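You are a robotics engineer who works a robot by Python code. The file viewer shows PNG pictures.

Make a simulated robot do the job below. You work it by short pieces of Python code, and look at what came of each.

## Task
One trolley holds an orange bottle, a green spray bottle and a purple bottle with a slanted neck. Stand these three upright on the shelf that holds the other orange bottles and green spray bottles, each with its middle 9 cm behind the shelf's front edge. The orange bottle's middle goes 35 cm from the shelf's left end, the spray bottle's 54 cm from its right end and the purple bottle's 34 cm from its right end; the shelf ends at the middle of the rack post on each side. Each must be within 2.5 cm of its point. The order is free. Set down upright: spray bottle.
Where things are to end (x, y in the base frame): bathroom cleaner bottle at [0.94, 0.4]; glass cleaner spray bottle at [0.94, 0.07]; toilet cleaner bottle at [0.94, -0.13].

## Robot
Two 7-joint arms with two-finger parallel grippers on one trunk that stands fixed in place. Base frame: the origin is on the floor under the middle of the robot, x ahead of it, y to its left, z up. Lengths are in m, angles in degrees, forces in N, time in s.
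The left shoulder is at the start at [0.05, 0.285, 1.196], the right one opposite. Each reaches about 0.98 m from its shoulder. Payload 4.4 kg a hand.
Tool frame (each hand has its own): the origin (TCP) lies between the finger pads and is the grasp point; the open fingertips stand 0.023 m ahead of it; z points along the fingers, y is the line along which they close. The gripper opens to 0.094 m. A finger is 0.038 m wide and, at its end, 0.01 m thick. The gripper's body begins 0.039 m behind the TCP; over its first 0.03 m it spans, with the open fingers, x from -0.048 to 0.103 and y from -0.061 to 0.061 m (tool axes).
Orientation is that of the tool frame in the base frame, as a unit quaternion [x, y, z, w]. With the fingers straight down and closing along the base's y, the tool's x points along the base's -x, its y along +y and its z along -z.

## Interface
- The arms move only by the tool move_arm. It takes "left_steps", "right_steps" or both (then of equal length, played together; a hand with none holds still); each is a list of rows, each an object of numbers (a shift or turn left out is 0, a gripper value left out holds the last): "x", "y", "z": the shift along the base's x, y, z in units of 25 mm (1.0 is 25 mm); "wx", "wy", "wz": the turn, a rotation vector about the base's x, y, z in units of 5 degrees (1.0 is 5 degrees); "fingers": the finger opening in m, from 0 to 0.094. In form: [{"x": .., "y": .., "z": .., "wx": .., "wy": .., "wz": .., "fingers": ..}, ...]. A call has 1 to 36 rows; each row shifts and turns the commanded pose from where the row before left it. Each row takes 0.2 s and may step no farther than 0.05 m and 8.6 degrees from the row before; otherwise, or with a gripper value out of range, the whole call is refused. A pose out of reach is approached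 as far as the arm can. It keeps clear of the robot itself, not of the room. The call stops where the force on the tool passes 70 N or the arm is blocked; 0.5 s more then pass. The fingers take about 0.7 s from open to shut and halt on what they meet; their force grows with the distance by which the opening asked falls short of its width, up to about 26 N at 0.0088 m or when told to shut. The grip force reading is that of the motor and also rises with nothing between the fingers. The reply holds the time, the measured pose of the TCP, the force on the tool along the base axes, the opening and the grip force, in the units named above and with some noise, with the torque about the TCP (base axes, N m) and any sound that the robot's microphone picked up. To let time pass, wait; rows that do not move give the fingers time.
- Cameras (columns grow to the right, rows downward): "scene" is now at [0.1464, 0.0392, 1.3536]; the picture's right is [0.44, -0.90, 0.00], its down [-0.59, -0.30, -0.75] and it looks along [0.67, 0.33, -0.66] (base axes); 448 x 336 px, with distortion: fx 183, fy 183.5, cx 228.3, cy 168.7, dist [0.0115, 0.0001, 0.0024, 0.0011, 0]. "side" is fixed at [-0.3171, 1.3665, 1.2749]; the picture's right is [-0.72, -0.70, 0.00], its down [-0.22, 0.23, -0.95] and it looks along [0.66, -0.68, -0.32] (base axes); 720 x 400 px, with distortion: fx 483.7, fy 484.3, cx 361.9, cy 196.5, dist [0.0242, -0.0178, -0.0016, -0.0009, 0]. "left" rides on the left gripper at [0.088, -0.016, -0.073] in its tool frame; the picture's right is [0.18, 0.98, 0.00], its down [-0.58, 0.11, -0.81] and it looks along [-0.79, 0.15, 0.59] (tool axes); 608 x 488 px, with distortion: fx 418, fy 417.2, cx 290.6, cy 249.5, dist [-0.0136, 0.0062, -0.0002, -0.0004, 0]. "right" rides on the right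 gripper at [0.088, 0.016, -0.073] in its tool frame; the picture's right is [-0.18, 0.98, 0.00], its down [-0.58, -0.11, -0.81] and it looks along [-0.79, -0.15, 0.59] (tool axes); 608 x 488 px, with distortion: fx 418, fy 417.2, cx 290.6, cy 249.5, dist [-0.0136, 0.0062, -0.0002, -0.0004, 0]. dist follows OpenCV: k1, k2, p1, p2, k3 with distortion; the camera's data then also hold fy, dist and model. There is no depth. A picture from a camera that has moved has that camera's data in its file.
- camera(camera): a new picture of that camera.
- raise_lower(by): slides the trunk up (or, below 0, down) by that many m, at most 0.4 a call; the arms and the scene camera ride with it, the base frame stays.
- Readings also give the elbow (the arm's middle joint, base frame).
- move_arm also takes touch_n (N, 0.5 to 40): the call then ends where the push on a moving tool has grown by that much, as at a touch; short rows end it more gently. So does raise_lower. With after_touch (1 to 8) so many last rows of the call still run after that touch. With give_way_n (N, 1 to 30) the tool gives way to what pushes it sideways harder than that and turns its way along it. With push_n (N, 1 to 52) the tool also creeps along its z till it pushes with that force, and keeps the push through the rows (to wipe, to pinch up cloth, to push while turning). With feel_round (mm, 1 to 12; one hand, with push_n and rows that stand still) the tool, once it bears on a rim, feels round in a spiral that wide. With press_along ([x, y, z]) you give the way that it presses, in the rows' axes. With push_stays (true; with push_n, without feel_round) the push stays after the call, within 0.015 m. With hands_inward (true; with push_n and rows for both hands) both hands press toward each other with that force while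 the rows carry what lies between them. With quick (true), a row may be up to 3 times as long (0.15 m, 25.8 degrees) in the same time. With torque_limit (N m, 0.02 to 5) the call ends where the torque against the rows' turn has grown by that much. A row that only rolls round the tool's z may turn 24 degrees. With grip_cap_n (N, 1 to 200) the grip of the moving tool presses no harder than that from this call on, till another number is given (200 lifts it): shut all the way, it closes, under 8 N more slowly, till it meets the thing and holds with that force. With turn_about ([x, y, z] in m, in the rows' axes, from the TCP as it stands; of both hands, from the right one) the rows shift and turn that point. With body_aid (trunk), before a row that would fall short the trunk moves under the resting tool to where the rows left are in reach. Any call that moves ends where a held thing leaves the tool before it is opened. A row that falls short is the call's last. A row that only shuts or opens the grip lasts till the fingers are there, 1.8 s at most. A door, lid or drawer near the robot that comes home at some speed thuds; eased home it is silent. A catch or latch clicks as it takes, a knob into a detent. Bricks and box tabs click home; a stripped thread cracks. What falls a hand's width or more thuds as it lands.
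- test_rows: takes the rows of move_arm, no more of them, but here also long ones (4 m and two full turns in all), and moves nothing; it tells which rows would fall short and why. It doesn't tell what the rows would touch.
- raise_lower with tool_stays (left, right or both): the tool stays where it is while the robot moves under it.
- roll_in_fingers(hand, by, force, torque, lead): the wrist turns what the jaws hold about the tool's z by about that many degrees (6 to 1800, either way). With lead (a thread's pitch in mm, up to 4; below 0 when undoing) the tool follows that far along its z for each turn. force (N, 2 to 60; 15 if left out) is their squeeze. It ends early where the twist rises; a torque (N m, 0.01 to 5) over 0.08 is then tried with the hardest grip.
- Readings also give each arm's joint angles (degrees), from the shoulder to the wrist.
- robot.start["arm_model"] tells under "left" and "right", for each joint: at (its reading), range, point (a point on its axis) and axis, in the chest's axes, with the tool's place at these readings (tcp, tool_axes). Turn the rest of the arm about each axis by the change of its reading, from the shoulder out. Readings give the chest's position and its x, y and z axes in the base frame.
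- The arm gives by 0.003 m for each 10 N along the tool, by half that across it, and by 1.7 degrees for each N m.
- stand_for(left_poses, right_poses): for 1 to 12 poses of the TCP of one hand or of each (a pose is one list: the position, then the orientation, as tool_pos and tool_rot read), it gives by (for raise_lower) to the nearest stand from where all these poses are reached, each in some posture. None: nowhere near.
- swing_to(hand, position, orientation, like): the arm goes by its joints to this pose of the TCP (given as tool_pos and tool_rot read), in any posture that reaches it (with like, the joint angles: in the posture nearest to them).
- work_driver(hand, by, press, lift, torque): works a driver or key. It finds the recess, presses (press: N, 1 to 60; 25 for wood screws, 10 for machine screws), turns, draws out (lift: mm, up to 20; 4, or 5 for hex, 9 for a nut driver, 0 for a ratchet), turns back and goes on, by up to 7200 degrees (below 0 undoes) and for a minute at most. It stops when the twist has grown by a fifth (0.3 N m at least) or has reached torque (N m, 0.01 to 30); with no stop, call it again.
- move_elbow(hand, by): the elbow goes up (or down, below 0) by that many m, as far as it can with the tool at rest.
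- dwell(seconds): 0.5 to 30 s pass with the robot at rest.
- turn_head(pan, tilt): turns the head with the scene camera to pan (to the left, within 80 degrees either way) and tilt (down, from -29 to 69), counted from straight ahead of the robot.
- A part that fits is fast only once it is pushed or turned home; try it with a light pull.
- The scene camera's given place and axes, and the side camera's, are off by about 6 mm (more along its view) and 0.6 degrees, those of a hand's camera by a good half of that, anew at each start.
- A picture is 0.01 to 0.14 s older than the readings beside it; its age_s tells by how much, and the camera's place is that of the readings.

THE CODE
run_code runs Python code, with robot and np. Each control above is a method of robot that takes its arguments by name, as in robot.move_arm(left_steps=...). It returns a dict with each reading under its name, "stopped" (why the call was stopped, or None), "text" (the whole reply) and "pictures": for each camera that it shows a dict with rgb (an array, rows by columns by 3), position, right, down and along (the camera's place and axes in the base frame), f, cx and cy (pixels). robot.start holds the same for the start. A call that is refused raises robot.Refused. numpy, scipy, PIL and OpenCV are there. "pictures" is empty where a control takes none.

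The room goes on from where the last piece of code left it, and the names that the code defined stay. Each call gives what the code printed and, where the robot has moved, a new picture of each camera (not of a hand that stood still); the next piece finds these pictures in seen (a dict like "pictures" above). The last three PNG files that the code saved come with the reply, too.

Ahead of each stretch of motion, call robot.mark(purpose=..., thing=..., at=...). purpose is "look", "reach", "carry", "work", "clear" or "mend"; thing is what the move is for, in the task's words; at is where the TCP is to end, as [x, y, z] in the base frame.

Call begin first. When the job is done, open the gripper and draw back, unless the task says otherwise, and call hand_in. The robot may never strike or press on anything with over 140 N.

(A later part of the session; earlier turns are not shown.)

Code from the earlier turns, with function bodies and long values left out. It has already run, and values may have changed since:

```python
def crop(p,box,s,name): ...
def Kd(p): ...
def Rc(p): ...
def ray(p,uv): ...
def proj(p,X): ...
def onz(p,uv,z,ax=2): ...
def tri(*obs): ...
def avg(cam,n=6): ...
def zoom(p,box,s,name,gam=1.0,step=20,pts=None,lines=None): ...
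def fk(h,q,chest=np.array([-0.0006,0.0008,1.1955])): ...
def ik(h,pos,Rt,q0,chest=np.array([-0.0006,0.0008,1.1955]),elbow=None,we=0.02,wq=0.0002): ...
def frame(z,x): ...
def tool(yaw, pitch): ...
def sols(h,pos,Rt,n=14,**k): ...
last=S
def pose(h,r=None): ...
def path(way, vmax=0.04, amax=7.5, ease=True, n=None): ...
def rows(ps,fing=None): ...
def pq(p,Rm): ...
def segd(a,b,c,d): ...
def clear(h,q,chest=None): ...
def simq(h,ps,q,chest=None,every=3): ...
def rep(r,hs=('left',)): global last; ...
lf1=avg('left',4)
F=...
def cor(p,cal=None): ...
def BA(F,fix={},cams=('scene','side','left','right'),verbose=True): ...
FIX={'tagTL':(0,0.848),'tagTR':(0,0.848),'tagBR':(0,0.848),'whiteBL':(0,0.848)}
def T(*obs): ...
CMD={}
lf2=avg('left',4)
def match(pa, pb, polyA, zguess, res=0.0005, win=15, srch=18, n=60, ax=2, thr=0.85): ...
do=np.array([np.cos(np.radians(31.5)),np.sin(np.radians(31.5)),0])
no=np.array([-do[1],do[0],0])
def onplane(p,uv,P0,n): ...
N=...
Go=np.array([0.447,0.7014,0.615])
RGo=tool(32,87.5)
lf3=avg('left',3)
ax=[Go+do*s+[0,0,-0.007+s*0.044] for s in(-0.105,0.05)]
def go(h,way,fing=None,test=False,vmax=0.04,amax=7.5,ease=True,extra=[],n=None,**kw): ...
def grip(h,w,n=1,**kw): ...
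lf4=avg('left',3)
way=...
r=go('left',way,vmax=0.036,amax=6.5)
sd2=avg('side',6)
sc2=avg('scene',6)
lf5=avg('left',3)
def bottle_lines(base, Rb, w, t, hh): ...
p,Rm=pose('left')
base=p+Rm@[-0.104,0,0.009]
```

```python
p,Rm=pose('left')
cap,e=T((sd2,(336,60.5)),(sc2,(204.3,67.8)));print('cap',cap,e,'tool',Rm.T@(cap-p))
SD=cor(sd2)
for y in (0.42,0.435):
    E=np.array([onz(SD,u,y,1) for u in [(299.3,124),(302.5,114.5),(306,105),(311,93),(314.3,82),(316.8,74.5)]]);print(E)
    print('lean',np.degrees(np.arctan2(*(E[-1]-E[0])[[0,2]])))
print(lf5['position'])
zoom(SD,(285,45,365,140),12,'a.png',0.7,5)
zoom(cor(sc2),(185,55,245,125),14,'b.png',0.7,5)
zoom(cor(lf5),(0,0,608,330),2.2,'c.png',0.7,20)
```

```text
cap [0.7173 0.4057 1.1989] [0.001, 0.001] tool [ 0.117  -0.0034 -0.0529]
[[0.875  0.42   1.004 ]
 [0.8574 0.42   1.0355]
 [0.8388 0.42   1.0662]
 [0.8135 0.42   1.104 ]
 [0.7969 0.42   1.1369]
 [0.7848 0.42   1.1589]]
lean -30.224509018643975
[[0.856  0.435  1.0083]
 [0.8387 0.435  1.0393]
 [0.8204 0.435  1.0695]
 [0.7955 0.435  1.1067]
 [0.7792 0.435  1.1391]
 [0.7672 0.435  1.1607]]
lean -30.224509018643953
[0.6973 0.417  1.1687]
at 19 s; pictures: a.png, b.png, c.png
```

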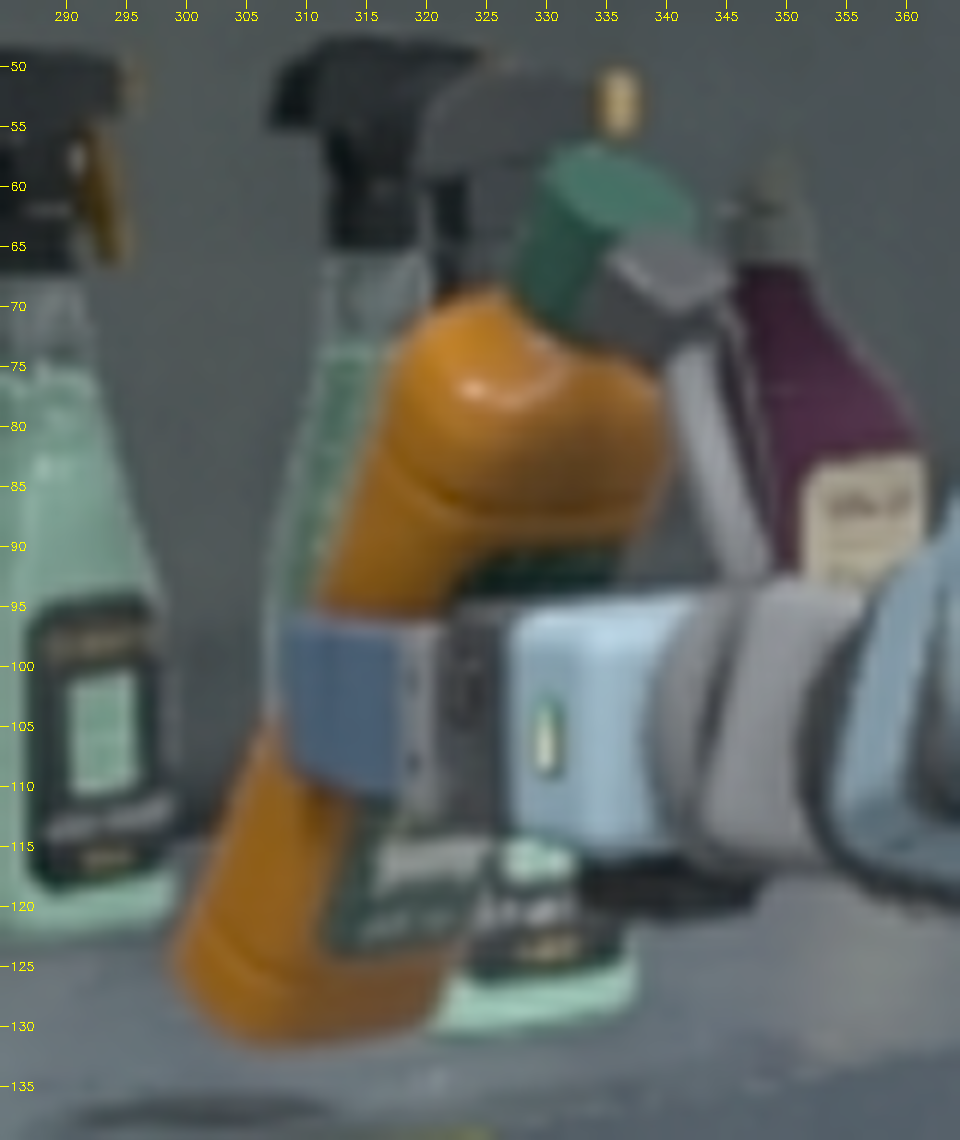

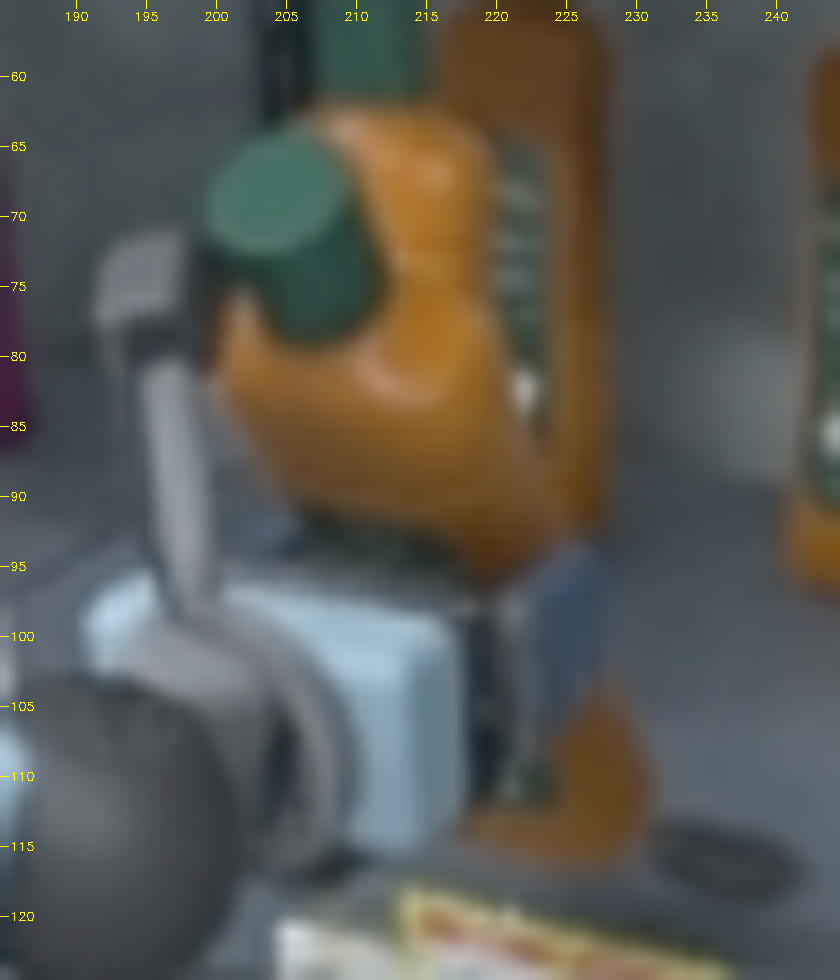

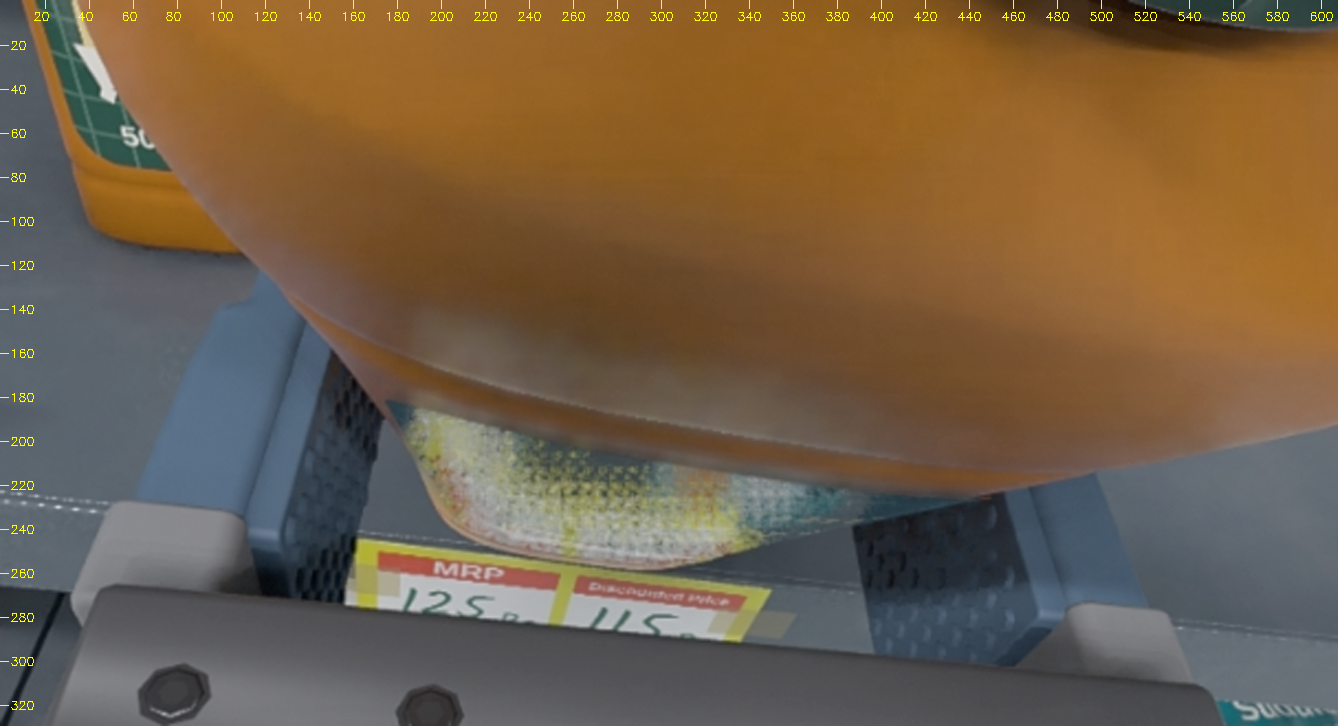

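```python
RP=tool(0,29)
way=[(np.array([0.86,0.399,1.088]),tool(0,22)),(np.array([0.932,0.398,1.078]),RP)]
go('left',way,test=3,vmax=0.03,amax=5)
r=go('left',way,vmax=0.03,amax=5)
def snap(*cams,n=4):
    out=[]
    for c in cams:
        p=avg(c,n);p['cam']=c;out.append(p)
    return out
sd3,sc3=snap('side','scene')
p,Rm=pose('left');base=p+Rm@[0,0,0.009]-[0,0,0.107]
zoom(cor(sd3),(250,40,350,150),10,'a.png',0.7,5,lines=bottle_lines(base,tool(0,0),0.075,0.042,0.24))
zoom(cor(sc3),(195,40,275,130),12,'b.png',0.7,5,lines=bottle_lines(base,tool(0,0),0.075,0.042,0.24))
```

```text
9 every row is in reach
0 [0.77 0.4  1.08] [ 85.  58. -98.  96. -18. -40. -72.] elb [0.29 0.63 1.17] 0.0 0.0 (np.float64(0.101), 'up', 'handle')
3 [0.81 0.4  1.09] [  92.   54. -104.   90.    2.  -35.  -83.] elb [0.32 0.61 1.2 ] 0.0 0.0 (np.float64(0.115), 'up', 'handle')
6 [0.87 0.4  1.09] [ 103.   42. -118.   73.   36.  -26. -102.] elb [0.37 0.55 1.25] 0.0 0.0 (np.float64(0.139), 'up', 'handle')
9 [0.93 0.4  1.08] [ 102.   31. -124.   54.   70.  -20. -129.] elb [0.41 0.49 1.26] 0.0 0.0 (np.float64(0.148), 'up', 'handle')
t 20.8 stopped None chest [0.0008, 0.0007, 1.1887]
left [0.9321 0.3986 1.0771] z [ 0.877  0.002 -0.48 ] x [ 0.48  -0.001  0.877] F [0.3, -0.2, -4.2] M [-0.01, 0.12, -0.02] w 0.0731 gf 26.0
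  q [101.5, 31.6, -122.8, 54.2, 68.5, -20.5, -128.1] elbow [0.4117, 0.4912, 1.2511] (np.float64(0.144), 'up', 'handle')
["left joints allow a turn about the tool's z of: [60.0, -360.0]"]
at 21 s; pictures: scene, left, side, a.png, b.png
```

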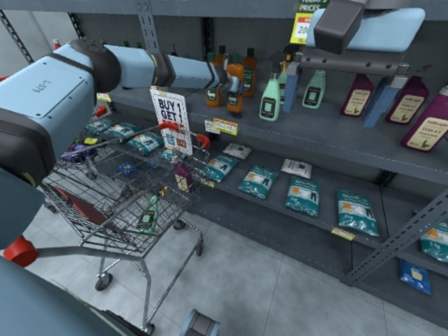

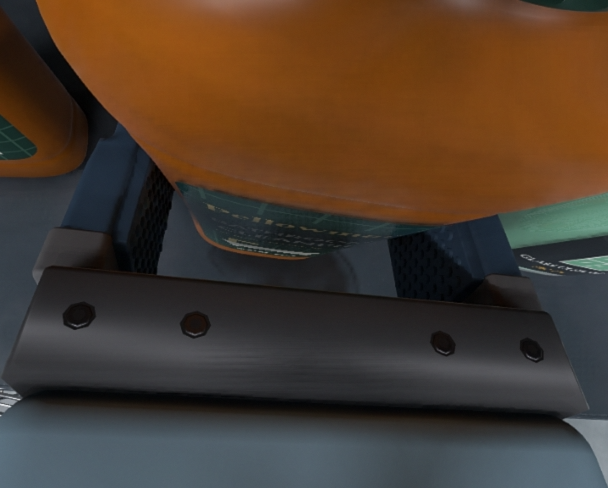

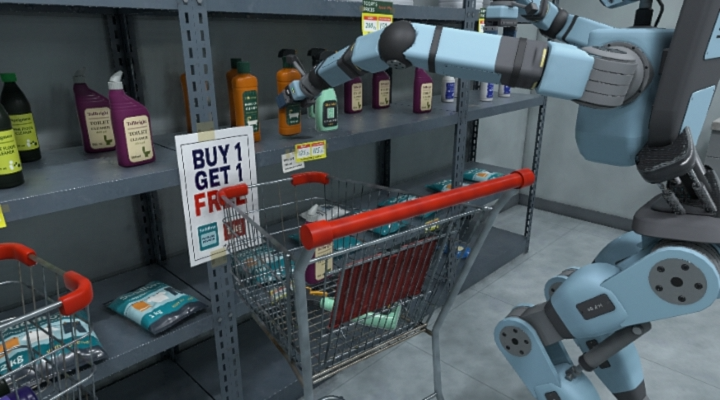

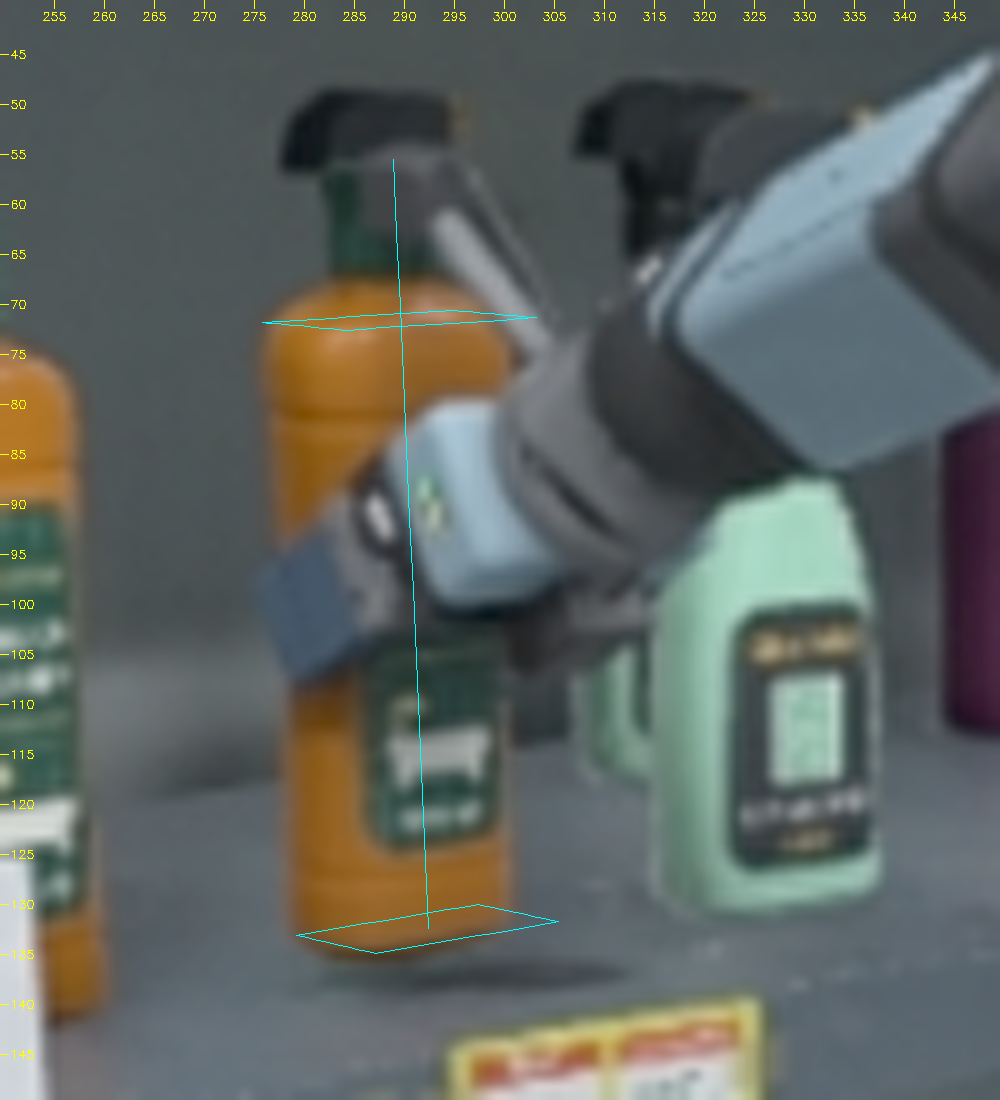

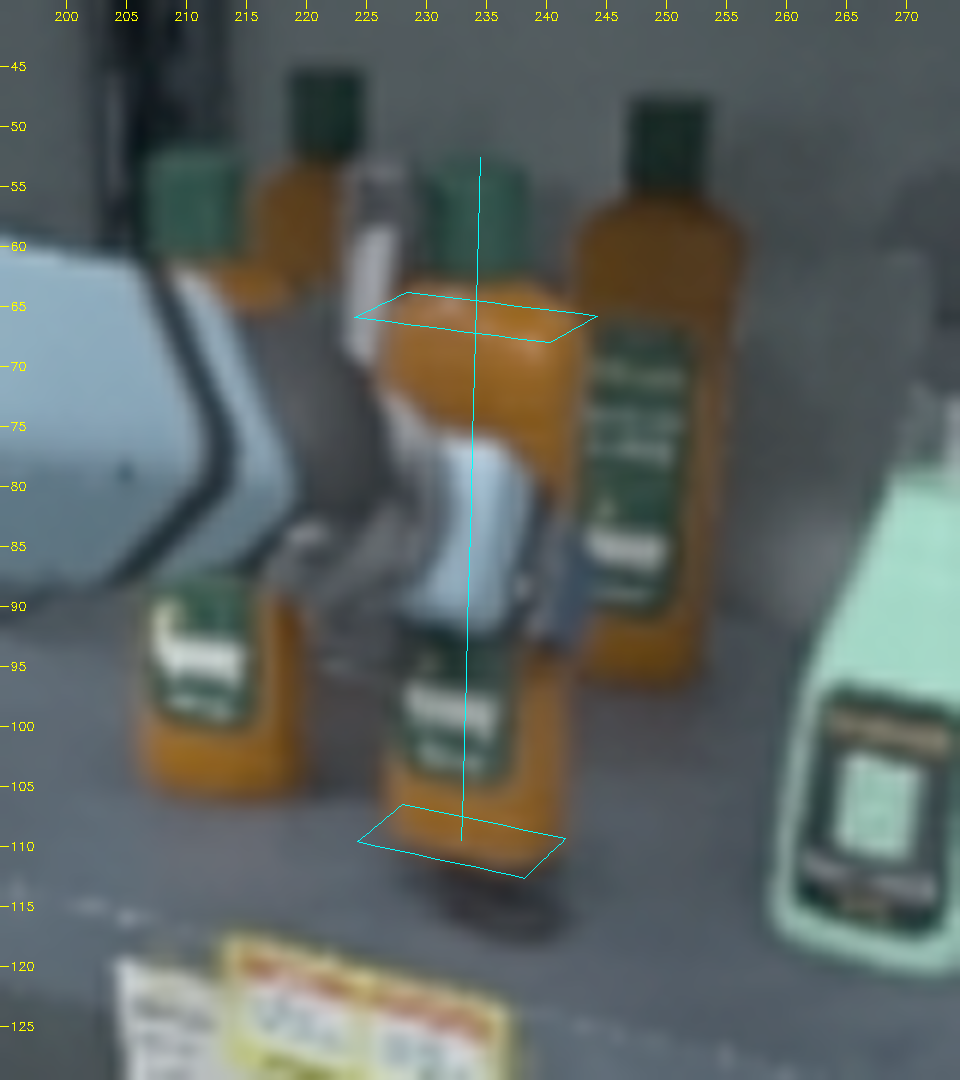

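```python
RP=tool(0,30.2)
r=go('left',[(np.array([0.929,0.3985,1.066]),RP),(np.array([0.929,0.3985,1.050]),RP)],n=7,ease=False,touch_n=4)
sd4,sc4=snap('side','scene')
base=np.array([0.94,0.40,0.947])
zoom(cor(sd4),(250,40,350,150),9,'a.png',0.7,5,lines=bottle_lines(base,tool(0,0),0.075,0.042,0.24))
zoom(cor(sc4),(195,40,275,130),10,'b.png',0.7,5,lines=bottle_lines(base,tool(0,0),0.075,0.042,0.24))
```

```text
t 22.3 stopped stopped in row 5 (left hand): the force on the tool changed by as much as was asked; the commanded pose now lies on the row's line, as far along as the tool got chest [0.0004, 0.0006, 1.1891]
left [0.9282 0.3985 1.0647] z [ 0.865  0.003 -0.502] x [0.502 0.001 0.865] F [0.2, -1.2, -3.9] M [-0.04, 0.1, 0.0] w 0.0731 gf 26.3
  q [100.8, 31.8, -122.7, 54.4, 69.9, -21.0, -129.4] elbow [0.4129, 0.4903, 1.2482] (np.float64(0.143), 'up', 'handle')
["left joints allow a turn about the tool's z of: [50.0, -360.0]", "stopped in row 5 (left hand): the force on the tool changed by as much as was asked; the commanded pose now lies on the row's line, as far along as the tool got"]
at 22 s; pictures: scene, left, side, a.png, b.png
```

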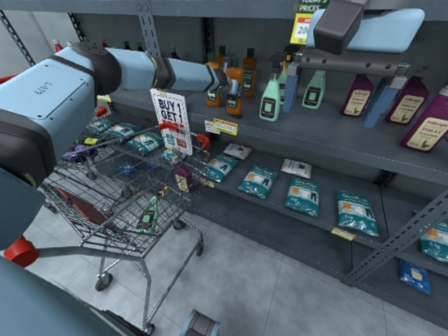

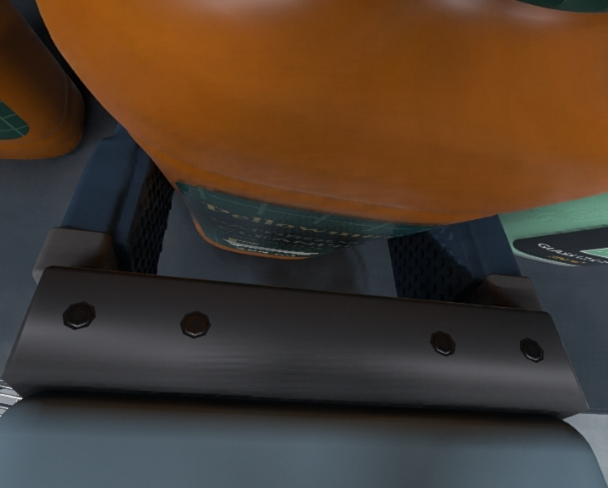

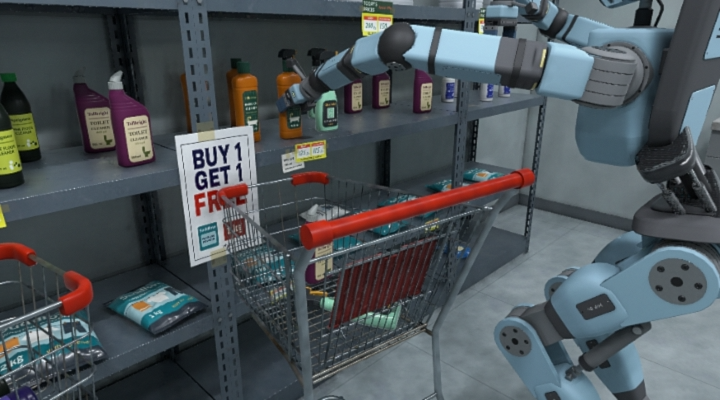

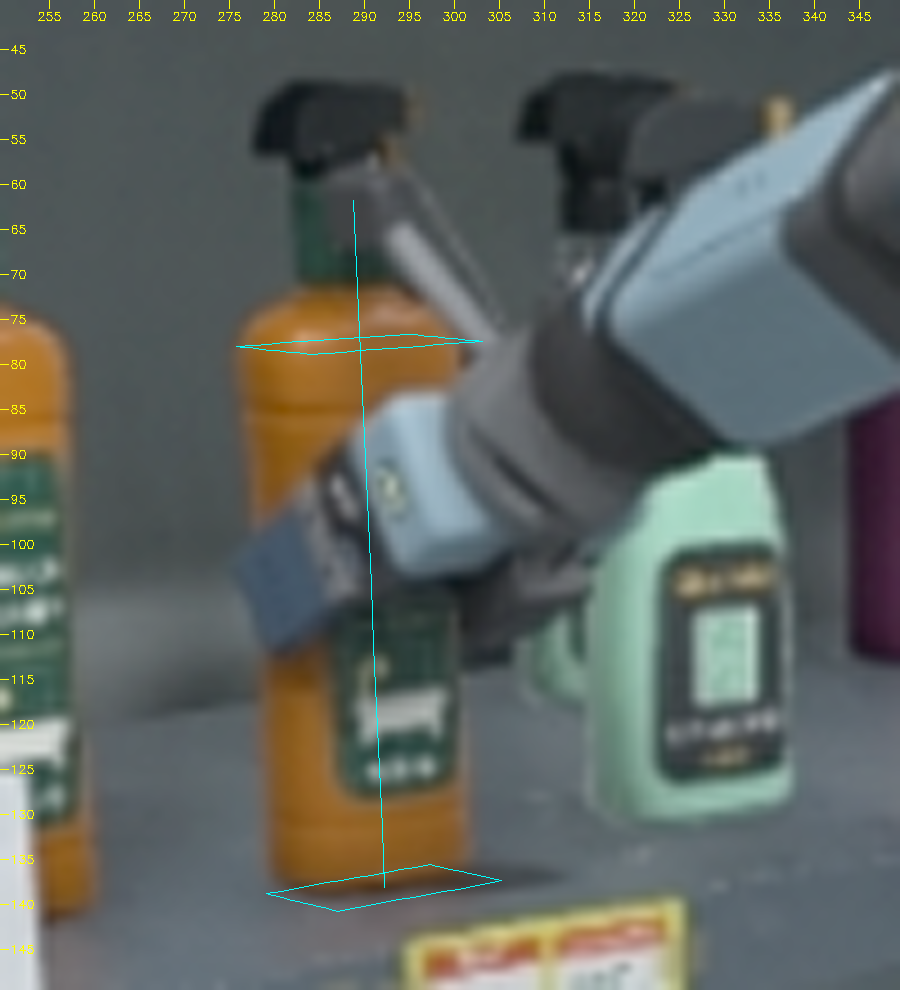

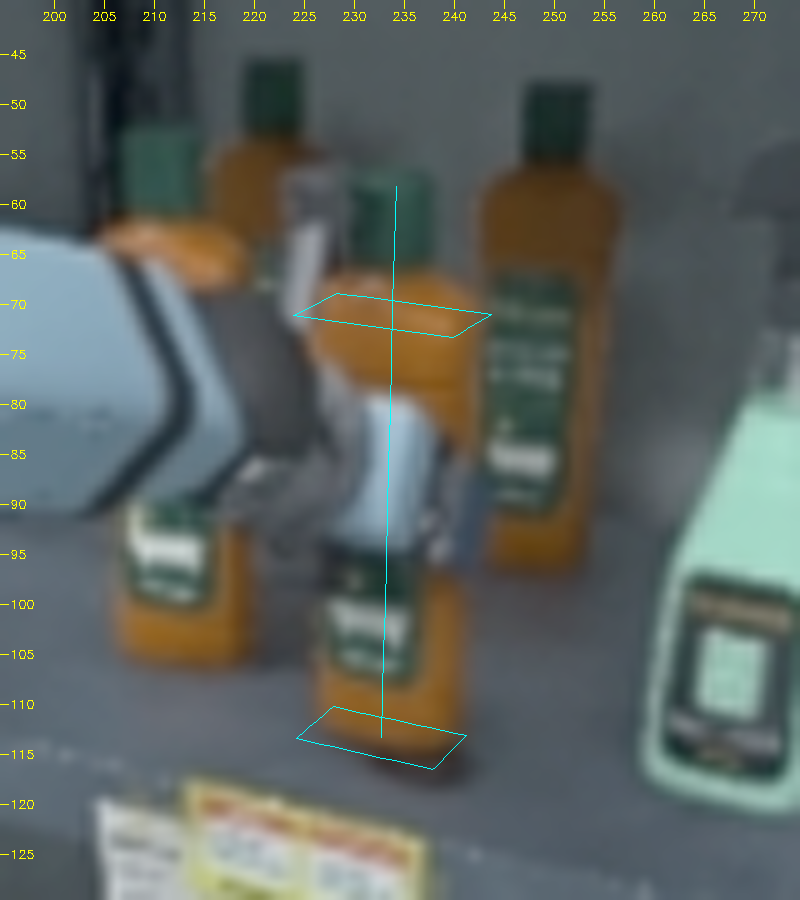

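```python
def force(h,n=8):
    rs=[robot.camera(camera='side') for i in range(n)]
    try: return np.mean([r[h+'_contact_force'] for r in rs],0),np.mean([r[h+'_moment'] for r in rs],0)
    except KeyError: return list(rs[0].keys())
print(force('left'))
print('cap',T((sc4,(233.5,58)),(sd4,(288,59.5))),'neighbour',T((sc4,(210.5,53)),(sd4,(243,62.5))))
r=robot.move_arm(left_steps=[{'z':-0.06},{'z':-0.06},{},{}]);rep(r)
```

```text
['stopped', 'text', 'taken', 'pictures']
cap (array([0.9392, 0.4026, 1.1908]), [0.0032, 0.0032]) neighbour (array([0.9819, 0.5376, 1.1882]), [0.0001, 0.0001])
t 23.2 stopped None chest [-0.0005, -0.0002, 1.189]
left [0.9279 0.3985 1.0646] z [ 0.868  0.002 -0.496] x [ 0.496 -0.001  0.868] F [1.4, 0.1, 2.2] M [0.05, -0.04, -0.02] w 0.0731 gf 25.4
  q [100.6, 31.8, -122.6, 54.4, 69.2, -20.8, -128.9] elbow [0.4092, 0.4921, 1.2464] (np.float64(0.143), 'up', 'handle')
["left joints allow a turn about the tool's z of: [50.0, -360.0]"]
at 23 s; pictures: scene, side
```

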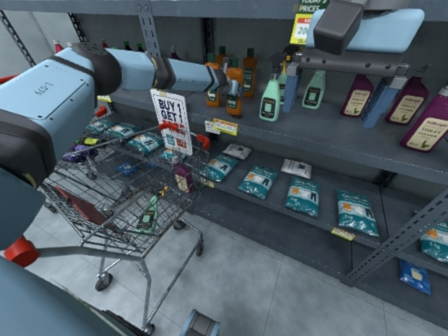

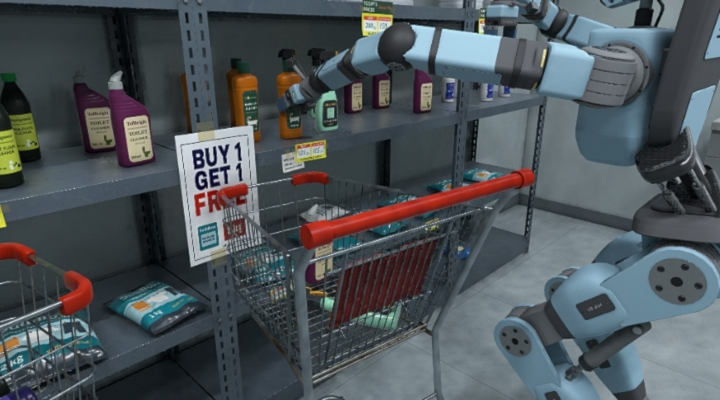

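```python
L=cor(lf1);L2=cor(lf2)
ds=np.array([np.cos(np.radians(29)),np.sin(np.radians(29)),0]);ns=np.array([-ds[1],ds[0],0])
S0=np.array([0.4366,0.5894,0.609]);up=np.array([0,0,1.])-ds*np.tan(np.radians(3))
def sn(P,u,dz=0):
    X=onplane(P,u,S0+[0,0,dz],up);return round((X-S0)@ds,4),round((X-S0)@ns,4)
print('L1 left',[sn(L,u) for u in[(275.5,240),(278,222),(281,205),(284,190),(288,177),(296,158),(304,140),(315,115),(325.5,85),(325.5,75)]])
print('L1 right',[sn(L,u) for u in[(342,248),(347.5,228),(351,213),(353,198),(354,184),(353,165),(351,146),(351,120),(353,90),(355.5,78)]])
print('L2 left',[sn(L2,u) for u in[(297.5,200),(300,175),(306,150),(318,122),(335,92),(365,48)]])
print('L2 right',[sn(L2,u) for u in[(383,212),(398,180),(409,152),(417,122),(422,90),(429,45)]])
print('base',sn(L,(306,256),0.018),sn(L2,(338,220),0.018),'top',sn(L,(350,12)),'window',sn(L,(318,212),0.023))
zoom(L2,(280,0,460,240),4.5,'a.png',0.7,10)
```

```text
L1 left [(np.float64(-0.0847), np.float64(0.0433)), (np.float64(-0.0592), np.float64(0.0437)), (np.float64(-0.0361), np.float64(0.0433)), (np.float64(-0.0165), np.float64(0.0425)), (np.float64(0.0001), np.float64(0.0403)), (np.float64(0.0238), np.float64(0.0347)), (np.float64(0.0453), np.float64(0.0291)), (np.float64(0.0739), np.float64(0.0219)), (np.float64(0.1057), np.float64(0.0165)), (np.float64(0.1154), np.float64(0.0184))]
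L1 right [(np.float64(-0.0869), np.float64(-0.0441)), (np.float64(-0.0575), np.float64(-0.0447)), (np.float64(-0.0365), np.float64(-0.0444)), (np.float64(-0.0165), np.float64(-0.0423)), (np.float64(0.0013), np.float64(-0.0393)), (np.float64(0.0241), np.float64(-0.0327)), (np.float64(0.0457), np.float64(-0.0252)), (np.float64(0.0741), np.float64(-0.0186)), (np.float64(0.105), np.float64(-0.0137)), (np.float64(0.1171), np.float64(-0.0136))]
L2 left [(np.float64(-0.092), np.float64(0.0412)), (np.float64(-0.0621), np.float64(0.0456)), (np.float64(-0.0347), np.float64(0.0466)), (np.float64(-0.0061), np.float64(0.0432)), (np.float64(0.0219), np.float64(0.0367)), (np.float64(0.0588), np.float64(0.0248))]
L2 right [(np.float64(-0.0905), np.float64(-0.0474)), (np.float64(-0.0495), np.float64(-0.0465)), (np.float64(-0.0184), np.float64(-0.0439)), (np.float64(0.0106), np.float64(-0.0383)), (np.float64(0.0375), np.float64(-0.0303)), (np.float64(0.0705), np.float64(-0.0205))]
base (np.float64(-0.0943), np.float64(0.0045)) (np.float64(-0.0952), np.float64(0.0009)) top (np.float64(0.1753), np.float64(0.0058)) window (np.float64(-0.0309), np.float64(0.002))
at 23 s; pictures: a.png
```

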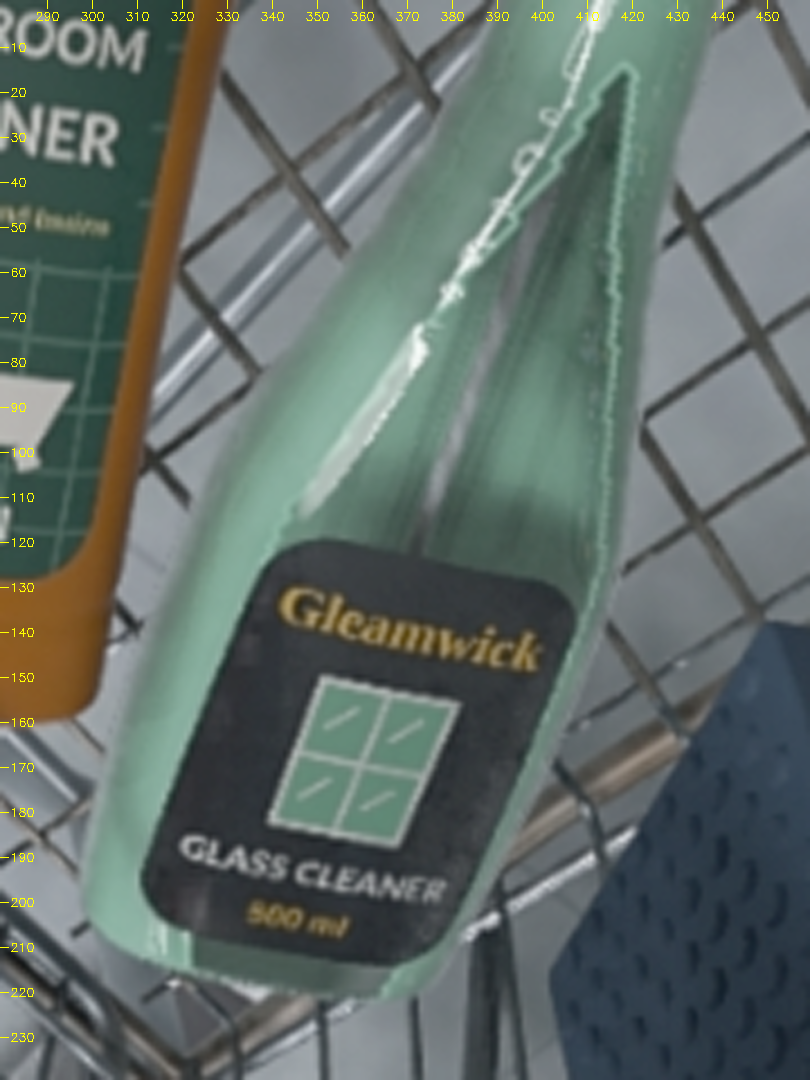

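```python
Gs=S0+ds*0.012+ns*0.0008+[0,0,0.007];RGs=tool(29.7,87);print(Gs)
p,Rm=pose('left');CMD['left']=(p-[0,0,0.002],Rm)
back=[(np.array([0.87,0.399,1.075]),tool(0,30)),(np.array([0.80,0.41,1.085]),tool(1,33))]
way=[(np.array([0.63,0.50,1.05]),tool(12,55)),(np.array([0.48,0.585,0.90]),tool(26,79)),(Gs-RGs[:,2]*0.15,RGs),(Gs-RGs[:,2]*0.06,RGs)]
go('left',back+way,test=3)
robot.mark(purpose='clear',thing='orange bottle',at=[0.80,0.41,1.085])
r=robot.move_arm(left_steps=[{'fingers':0.080},{'fingers':0.088},{'fingers':0.094}]);rep(r)
r=go('left',back,vmax=0.035)
sd5,sc5=snap('side','scene')
base=np.array([0.94,0.40,0.949])
zoom(cor(sd5),(250,40,350,150),8,'a.png',0.7,5,lines=bottle_lines(base,tool(0,0),0.075,0.042,0.24))
```

```text
[0.4467 0.5959 0.616 ]
22 every row is in reach
0 [0.93 0.4  1.06] [ 100.   32. -123.   54.   69.  -21. -128.] elb [0.41 0.49 1.24] 0.0 0.0 (np.float64(0.143), 'up', 'handle')
3 [0.85 0.4  1.08] [ 106.   43. -121.   76.   52.  -30. -115.] elb [0.36 0.56 1.27] 0.0 0.0 (np.float64(0.139), 'up', 'handle')
6 [0.74 0.43 1.08] [ 114.   56. -124.   95.   58.  -42. -117.] elb [0.28 0.62 1.28] 0.0 0.0 (np.float64(0.136), 'up', 'handle')
9 [0.64 0.5  1.05] [ 119.   68. -127.  105.   68.  -54. -124.] elb [0.2  0.67 1.26] 0.0 0.0 (np.float64(0.128), 'up', 'handle')
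12 [0.55 0.55 1.  ] [ 120.   80. -130.  110.   72.  -62. -127.] elb [0.13 0.7  1.22] 0.0 0.0 (np.float64(0.109), 'hand', 'right')
15 [0.48 0.58 0.91] [ 115.   85. -135.  109.   76.  -63. -127.] elb [0.1 0.7 1.2] 0.0 0.0 (np.float64(0.074), 'hand', 'right')
18 [0.44 0.59 0.8 ] [ 105.   81. -141.  104.   78.  -51. -124.] elb [0.13 0.7  1.19] 0.0 0.0 (np.float64(0.066), 'fore', 'handle')
21 [0.44 0.59 0.69] [  89.   69. -142.   92.   82.  -35. -122.] elb [0.21 0.67 1.17] 0.0 0.0 (np.float64(0.074), 'fore', 'back')
22 [0.44 0.59 0.68] [  87.   68. -142.   91.   83.  -34. -122.] elb [0.22 0.67 1.16] 0.0 0.0 (np.float64(0.074), 'fore', 'back')
t 26.1 stopped None chest [-0.0003, 0.0, 1.189]
left [0.9283 0.3982 1.0648] z [ 0.866  0.002 -0.5  ] x [ 0.5   -0.001  0.866] F [-0.2, 0.3, 0.1] M [-0.02, -0.02, 0.01] w 0.094 gf 0.2
  q [100.7, 31.7, -122.6, 54.2, 69.8, -21.0, -129.5] elbow [0.4134, 0.4903, 1.2447] (np.float64(0.143), 'up', 'handle')
["left joints allow a turn about the tool's z of: [50.0, -360.0]"]
t 27.7 stopped None chest [-0.0012, 0.0006, 1.1977]
left [0.7997 0.4088 1.0842] z [ 0.837  0.012 -0.547] x [0.546 0.009 0.837] F [-0.9, -1.0, -0.2] M [0.0, -0.01, -0.04] w 0.094 gf 0.0
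  q [109.1, 49.2, -122.4, 86.0, 50.4, -33.4, -112.3] elbow [0.3246, 0.592, 1.2828] (np.float64(0.145), 'up', 'handle')
["left joints allow a turn about the tool's z of: [80.0, -360.0]"]
at 28 s; pictures: scene, left, side, a.png
```

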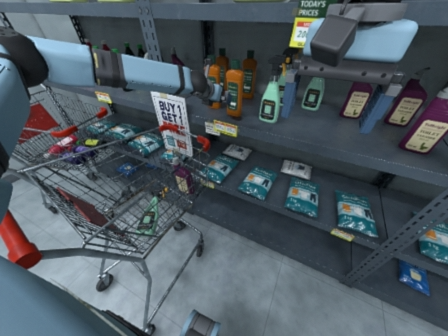

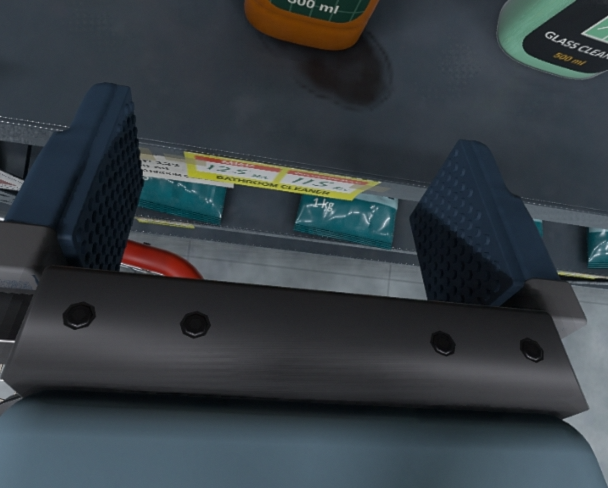

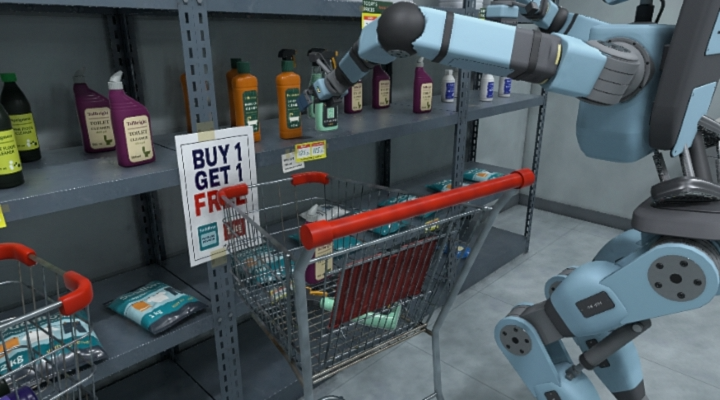

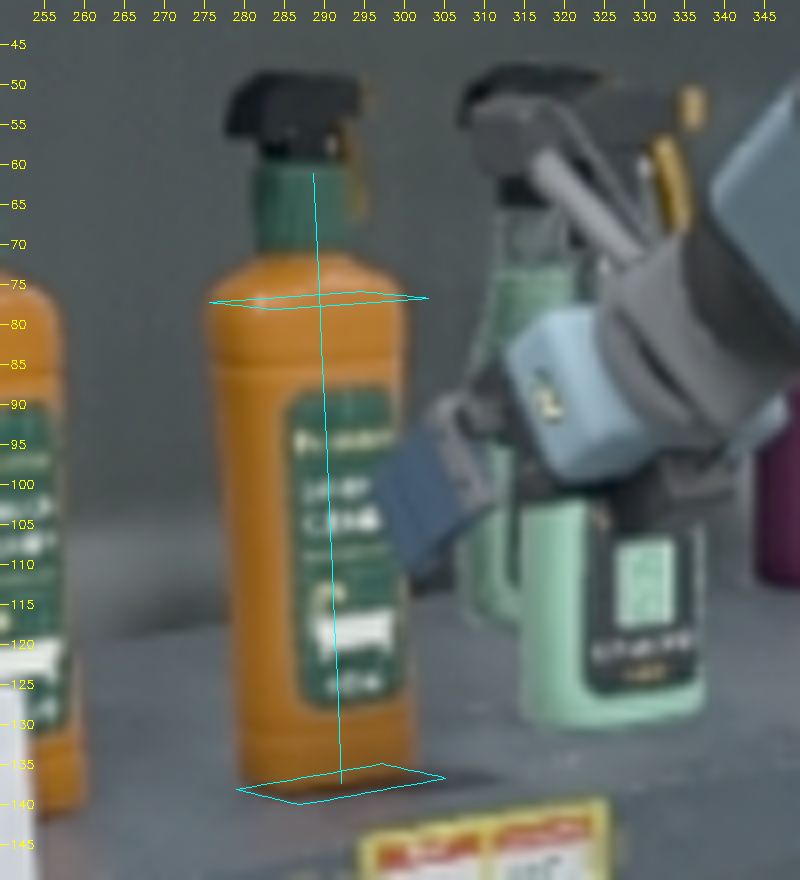

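```python
lf6,=snap('left')
print('orange base front',onz(cor(lf6),(303,46),0.953),'500ml',T((lf6,(313,4)),(sd5,(294,125))),'cap',T((sc5,(233.5,60)),(sd5,(287,60))))
print('edge',onz(cor(lf6),(30,121),0.85,0),onz(cor(lf6),(580,209),0.85,0))
robot.mark(purpose='reach',thing='green spray bottle',at=Gs.tolist())
r=go('left',way,vmax=0.04)
lf7,=snap('left')
prof=[(-0.095,.043),(-0.06,.045),(-0.035,.045),(-0.0165,.043),(0,.040),(0.024,.034),(0.045,.027),(0.074,.020),(0.105,.015)]
sp=lambda s,n,dz=0:S0+ds*s+ns*(n+0.0008+s*0.012)+[0,0,s*0.05+dz]
zoom(cor(lf7),(0,0,608,330),2.4,'a.png',0.7,20,lines=[[sp(s,w) for s,w in prof],[sp(s,-w) for s,w in prof],[sp(-0.09,0,.023),sp(0.0,0,.023)]])
```

```text
orange base front [0.9271 0.3939 0.953 ] 500ml (array([0.9304, 0.3967, 0.9904]), [0.0011, 0.0011]) cap (array([0.9428, 0.404 , 1.1905]), [0.002, 0.002])
edge [0.85   0.5333 0.9686] [0.85   0.2017 0.9628]
t 31.9 stopped None chest [0.0002, -0.0004, 1.1934]
left [0.4432 0.5948 0.6752] z [ 0.04   0.021 -0.999] x [0.866 0.498 0.045] F [-0.4, 0.2, 0.1] M [0.02, -0.02, 0.0] w 0.094 gf 0.1
  q [73.0, 71.5, -122.9, 89.8, 78.9, -39.7, -123.9] elbow [0.1896, 0.6821, 1.1386] (np.float64(0.047), 'fore', 'handle')
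["left joints allow a turn about the tool's z of: [50.0, -290.0]"]
at 32 s; pictures: scene, left, side, a.png
```

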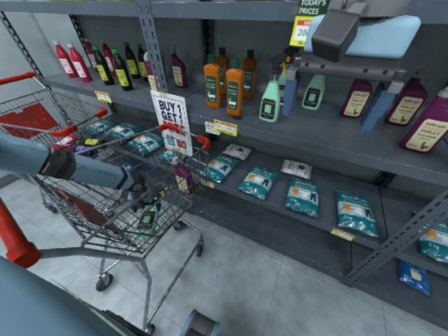

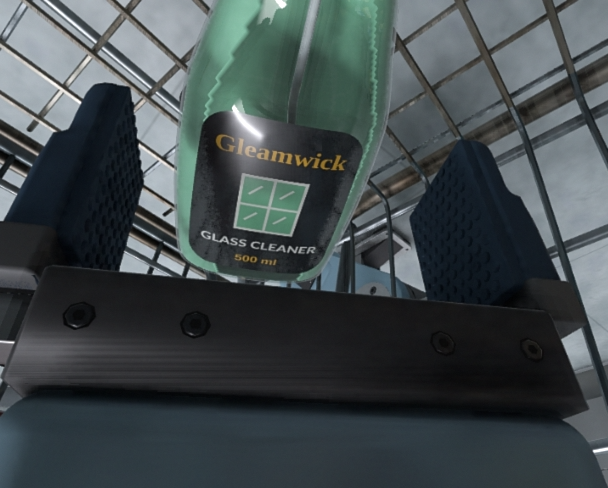

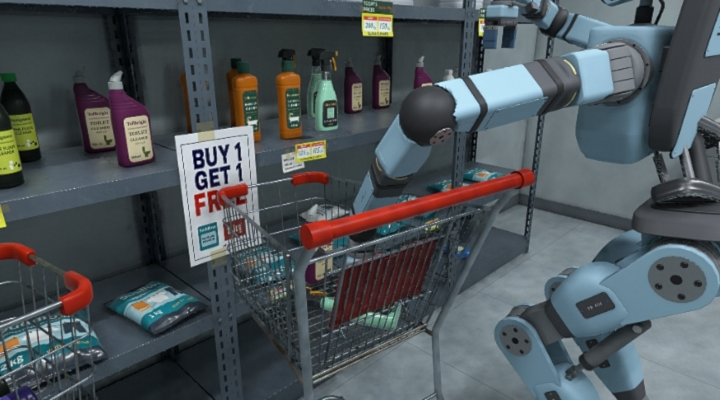

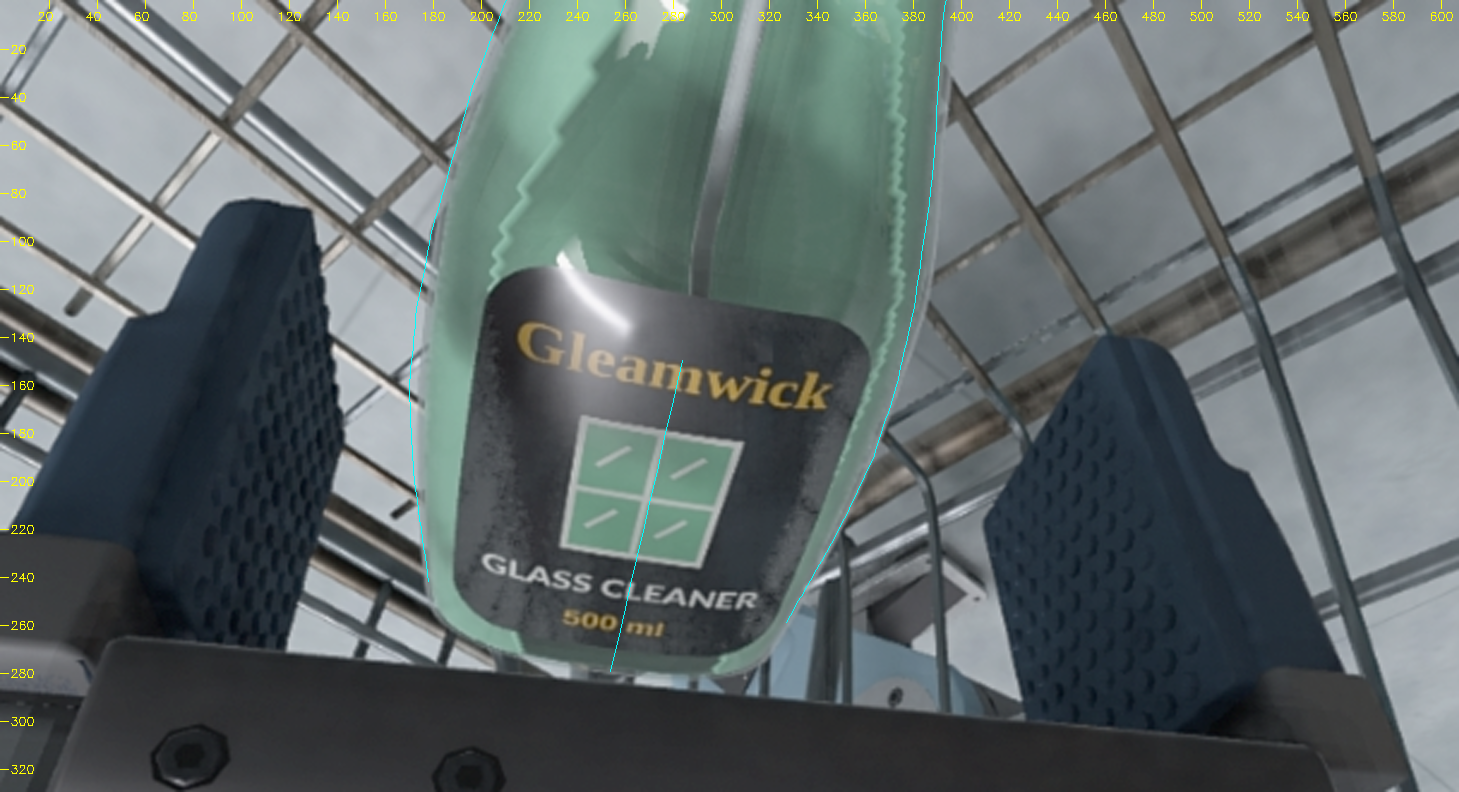

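```python
p,Rm=pose('left');L7=cor(lf7)
for u in [(129,87),(460,139),(143,180),(409,217)]:
    X=onplane(L7,u,p+Rm[:,2]*0.021,Rm[:,2]);print(u,Rm.T@(X-p))
F['window'].append((lf7,(269,207)));print('window',T(*F['window']))
Gs2=Gs-ns*0.0006
r=go('left',[(Gs2,RGs)],n=4,touch_n=6)
if r['stopped'] is None: r=grip('left',0.0)
lf8,=snap('left')
```

```text
(129, 87) [ 0.0209 -0.0444  0.021 ]
(460, 139) [0.0212 0.046  0.021 ]
(143, 180) [-0.0121 -0.0441  0.021 ]
(409, 217) [-0.0137  0.0457  0.021 ]
window (array([0.4086, 0.5757, 0.6304]), [0.0003, 0.0005, 0.0005, 0.0006])
t 34.8 stopped None chest [0.0003, -0.0003, 1.1934]
left [0.4469 0.5974 0.6173] z [ 0.04   0.021 -0.999] x [0.866 0.498 0.045] F [0.5, 0.5, -0.1] M [0.03, 0.01, 0.0] w 0.094 gf 0.0
  q [66.0, 65.3, -122.3, 81.4, 81.5, -33.8, -125.3] elbow [0.2171, 0.6583, 1.1052] (np.float64(0.042), 'fore', 'back')
["left joints allow a turn about the tool's z of: [40.0, -300.0]"]
t 35.8 stopped None chest [0.0004, -0.0003, 1.1934]
left [0.4467 0.5977 0.617 ] z [ 0.04   0.021 -0.999] x [0.866 0.498 0.045] F [-0.2, -0.8, 0.4] M [-0.05, 0.11, -0.03] w 0.0799 gf 26.0
  q [66.0, 65.3, -122.2, 81.4, 81.5, -33.8, -125.3] elbow [0.2187, 0.6572, 1.1074] (np.float64(0.043), 'fore', 'back')
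["left joints allow a turn about the tool's z of: [40.0, -300.0]"]
at 36 s; pictures: scene, left, side
```

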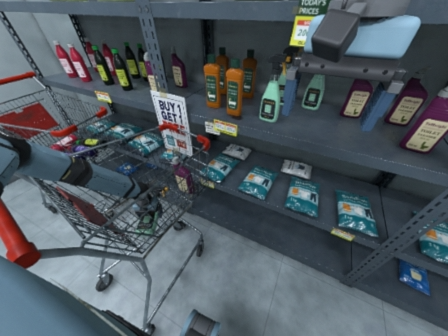

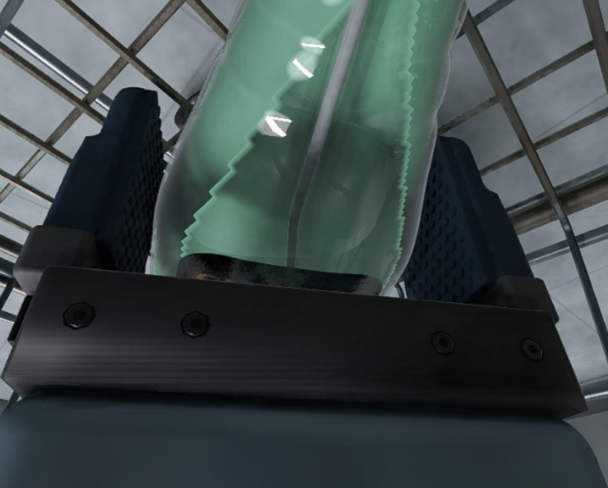

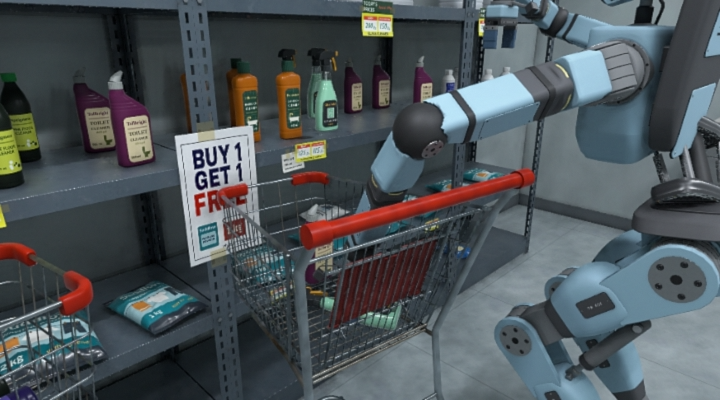

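```python
robot.mark(purpose='carry',thing='green spray bottle',at=[0.932,0.07,1.056])
r=go('left',[(np.array([0.449,0.602,0.72]),tool(29,86)),(np.array([0.46,0.603,0.83]),tool(26,76))],vmax=0.03)
lf9,sd9,sc9=snap('left','side','scene')
zoom(cor(sd9),(260,170,440,330),6,'a.png',0.7,10)
```

```text
t 38.3 stopped None chest [-0.0004, -0.0011, 1.1959]
left [0.4589 0.6055 0.8297] z [ 0.214  0.105 -0.971] x [0.871 0.431 0.238] F [-0.1, -0.2, -4.8] M [0.02, -0.13, -0.02] w 0.0799 gf 26.0
  q [82.7, 86.5, -112.6, 106.3, 67.4, -52.9, -124.3] elbow [0.0916, 0.7029, 1.1783] (np.float64(0.055), 'fore', 'handle')
["left joints allow a turn about the tool's z of: [40.0, -290.0]"]
at 38 s; pictures: scene, left, side, a.png
```

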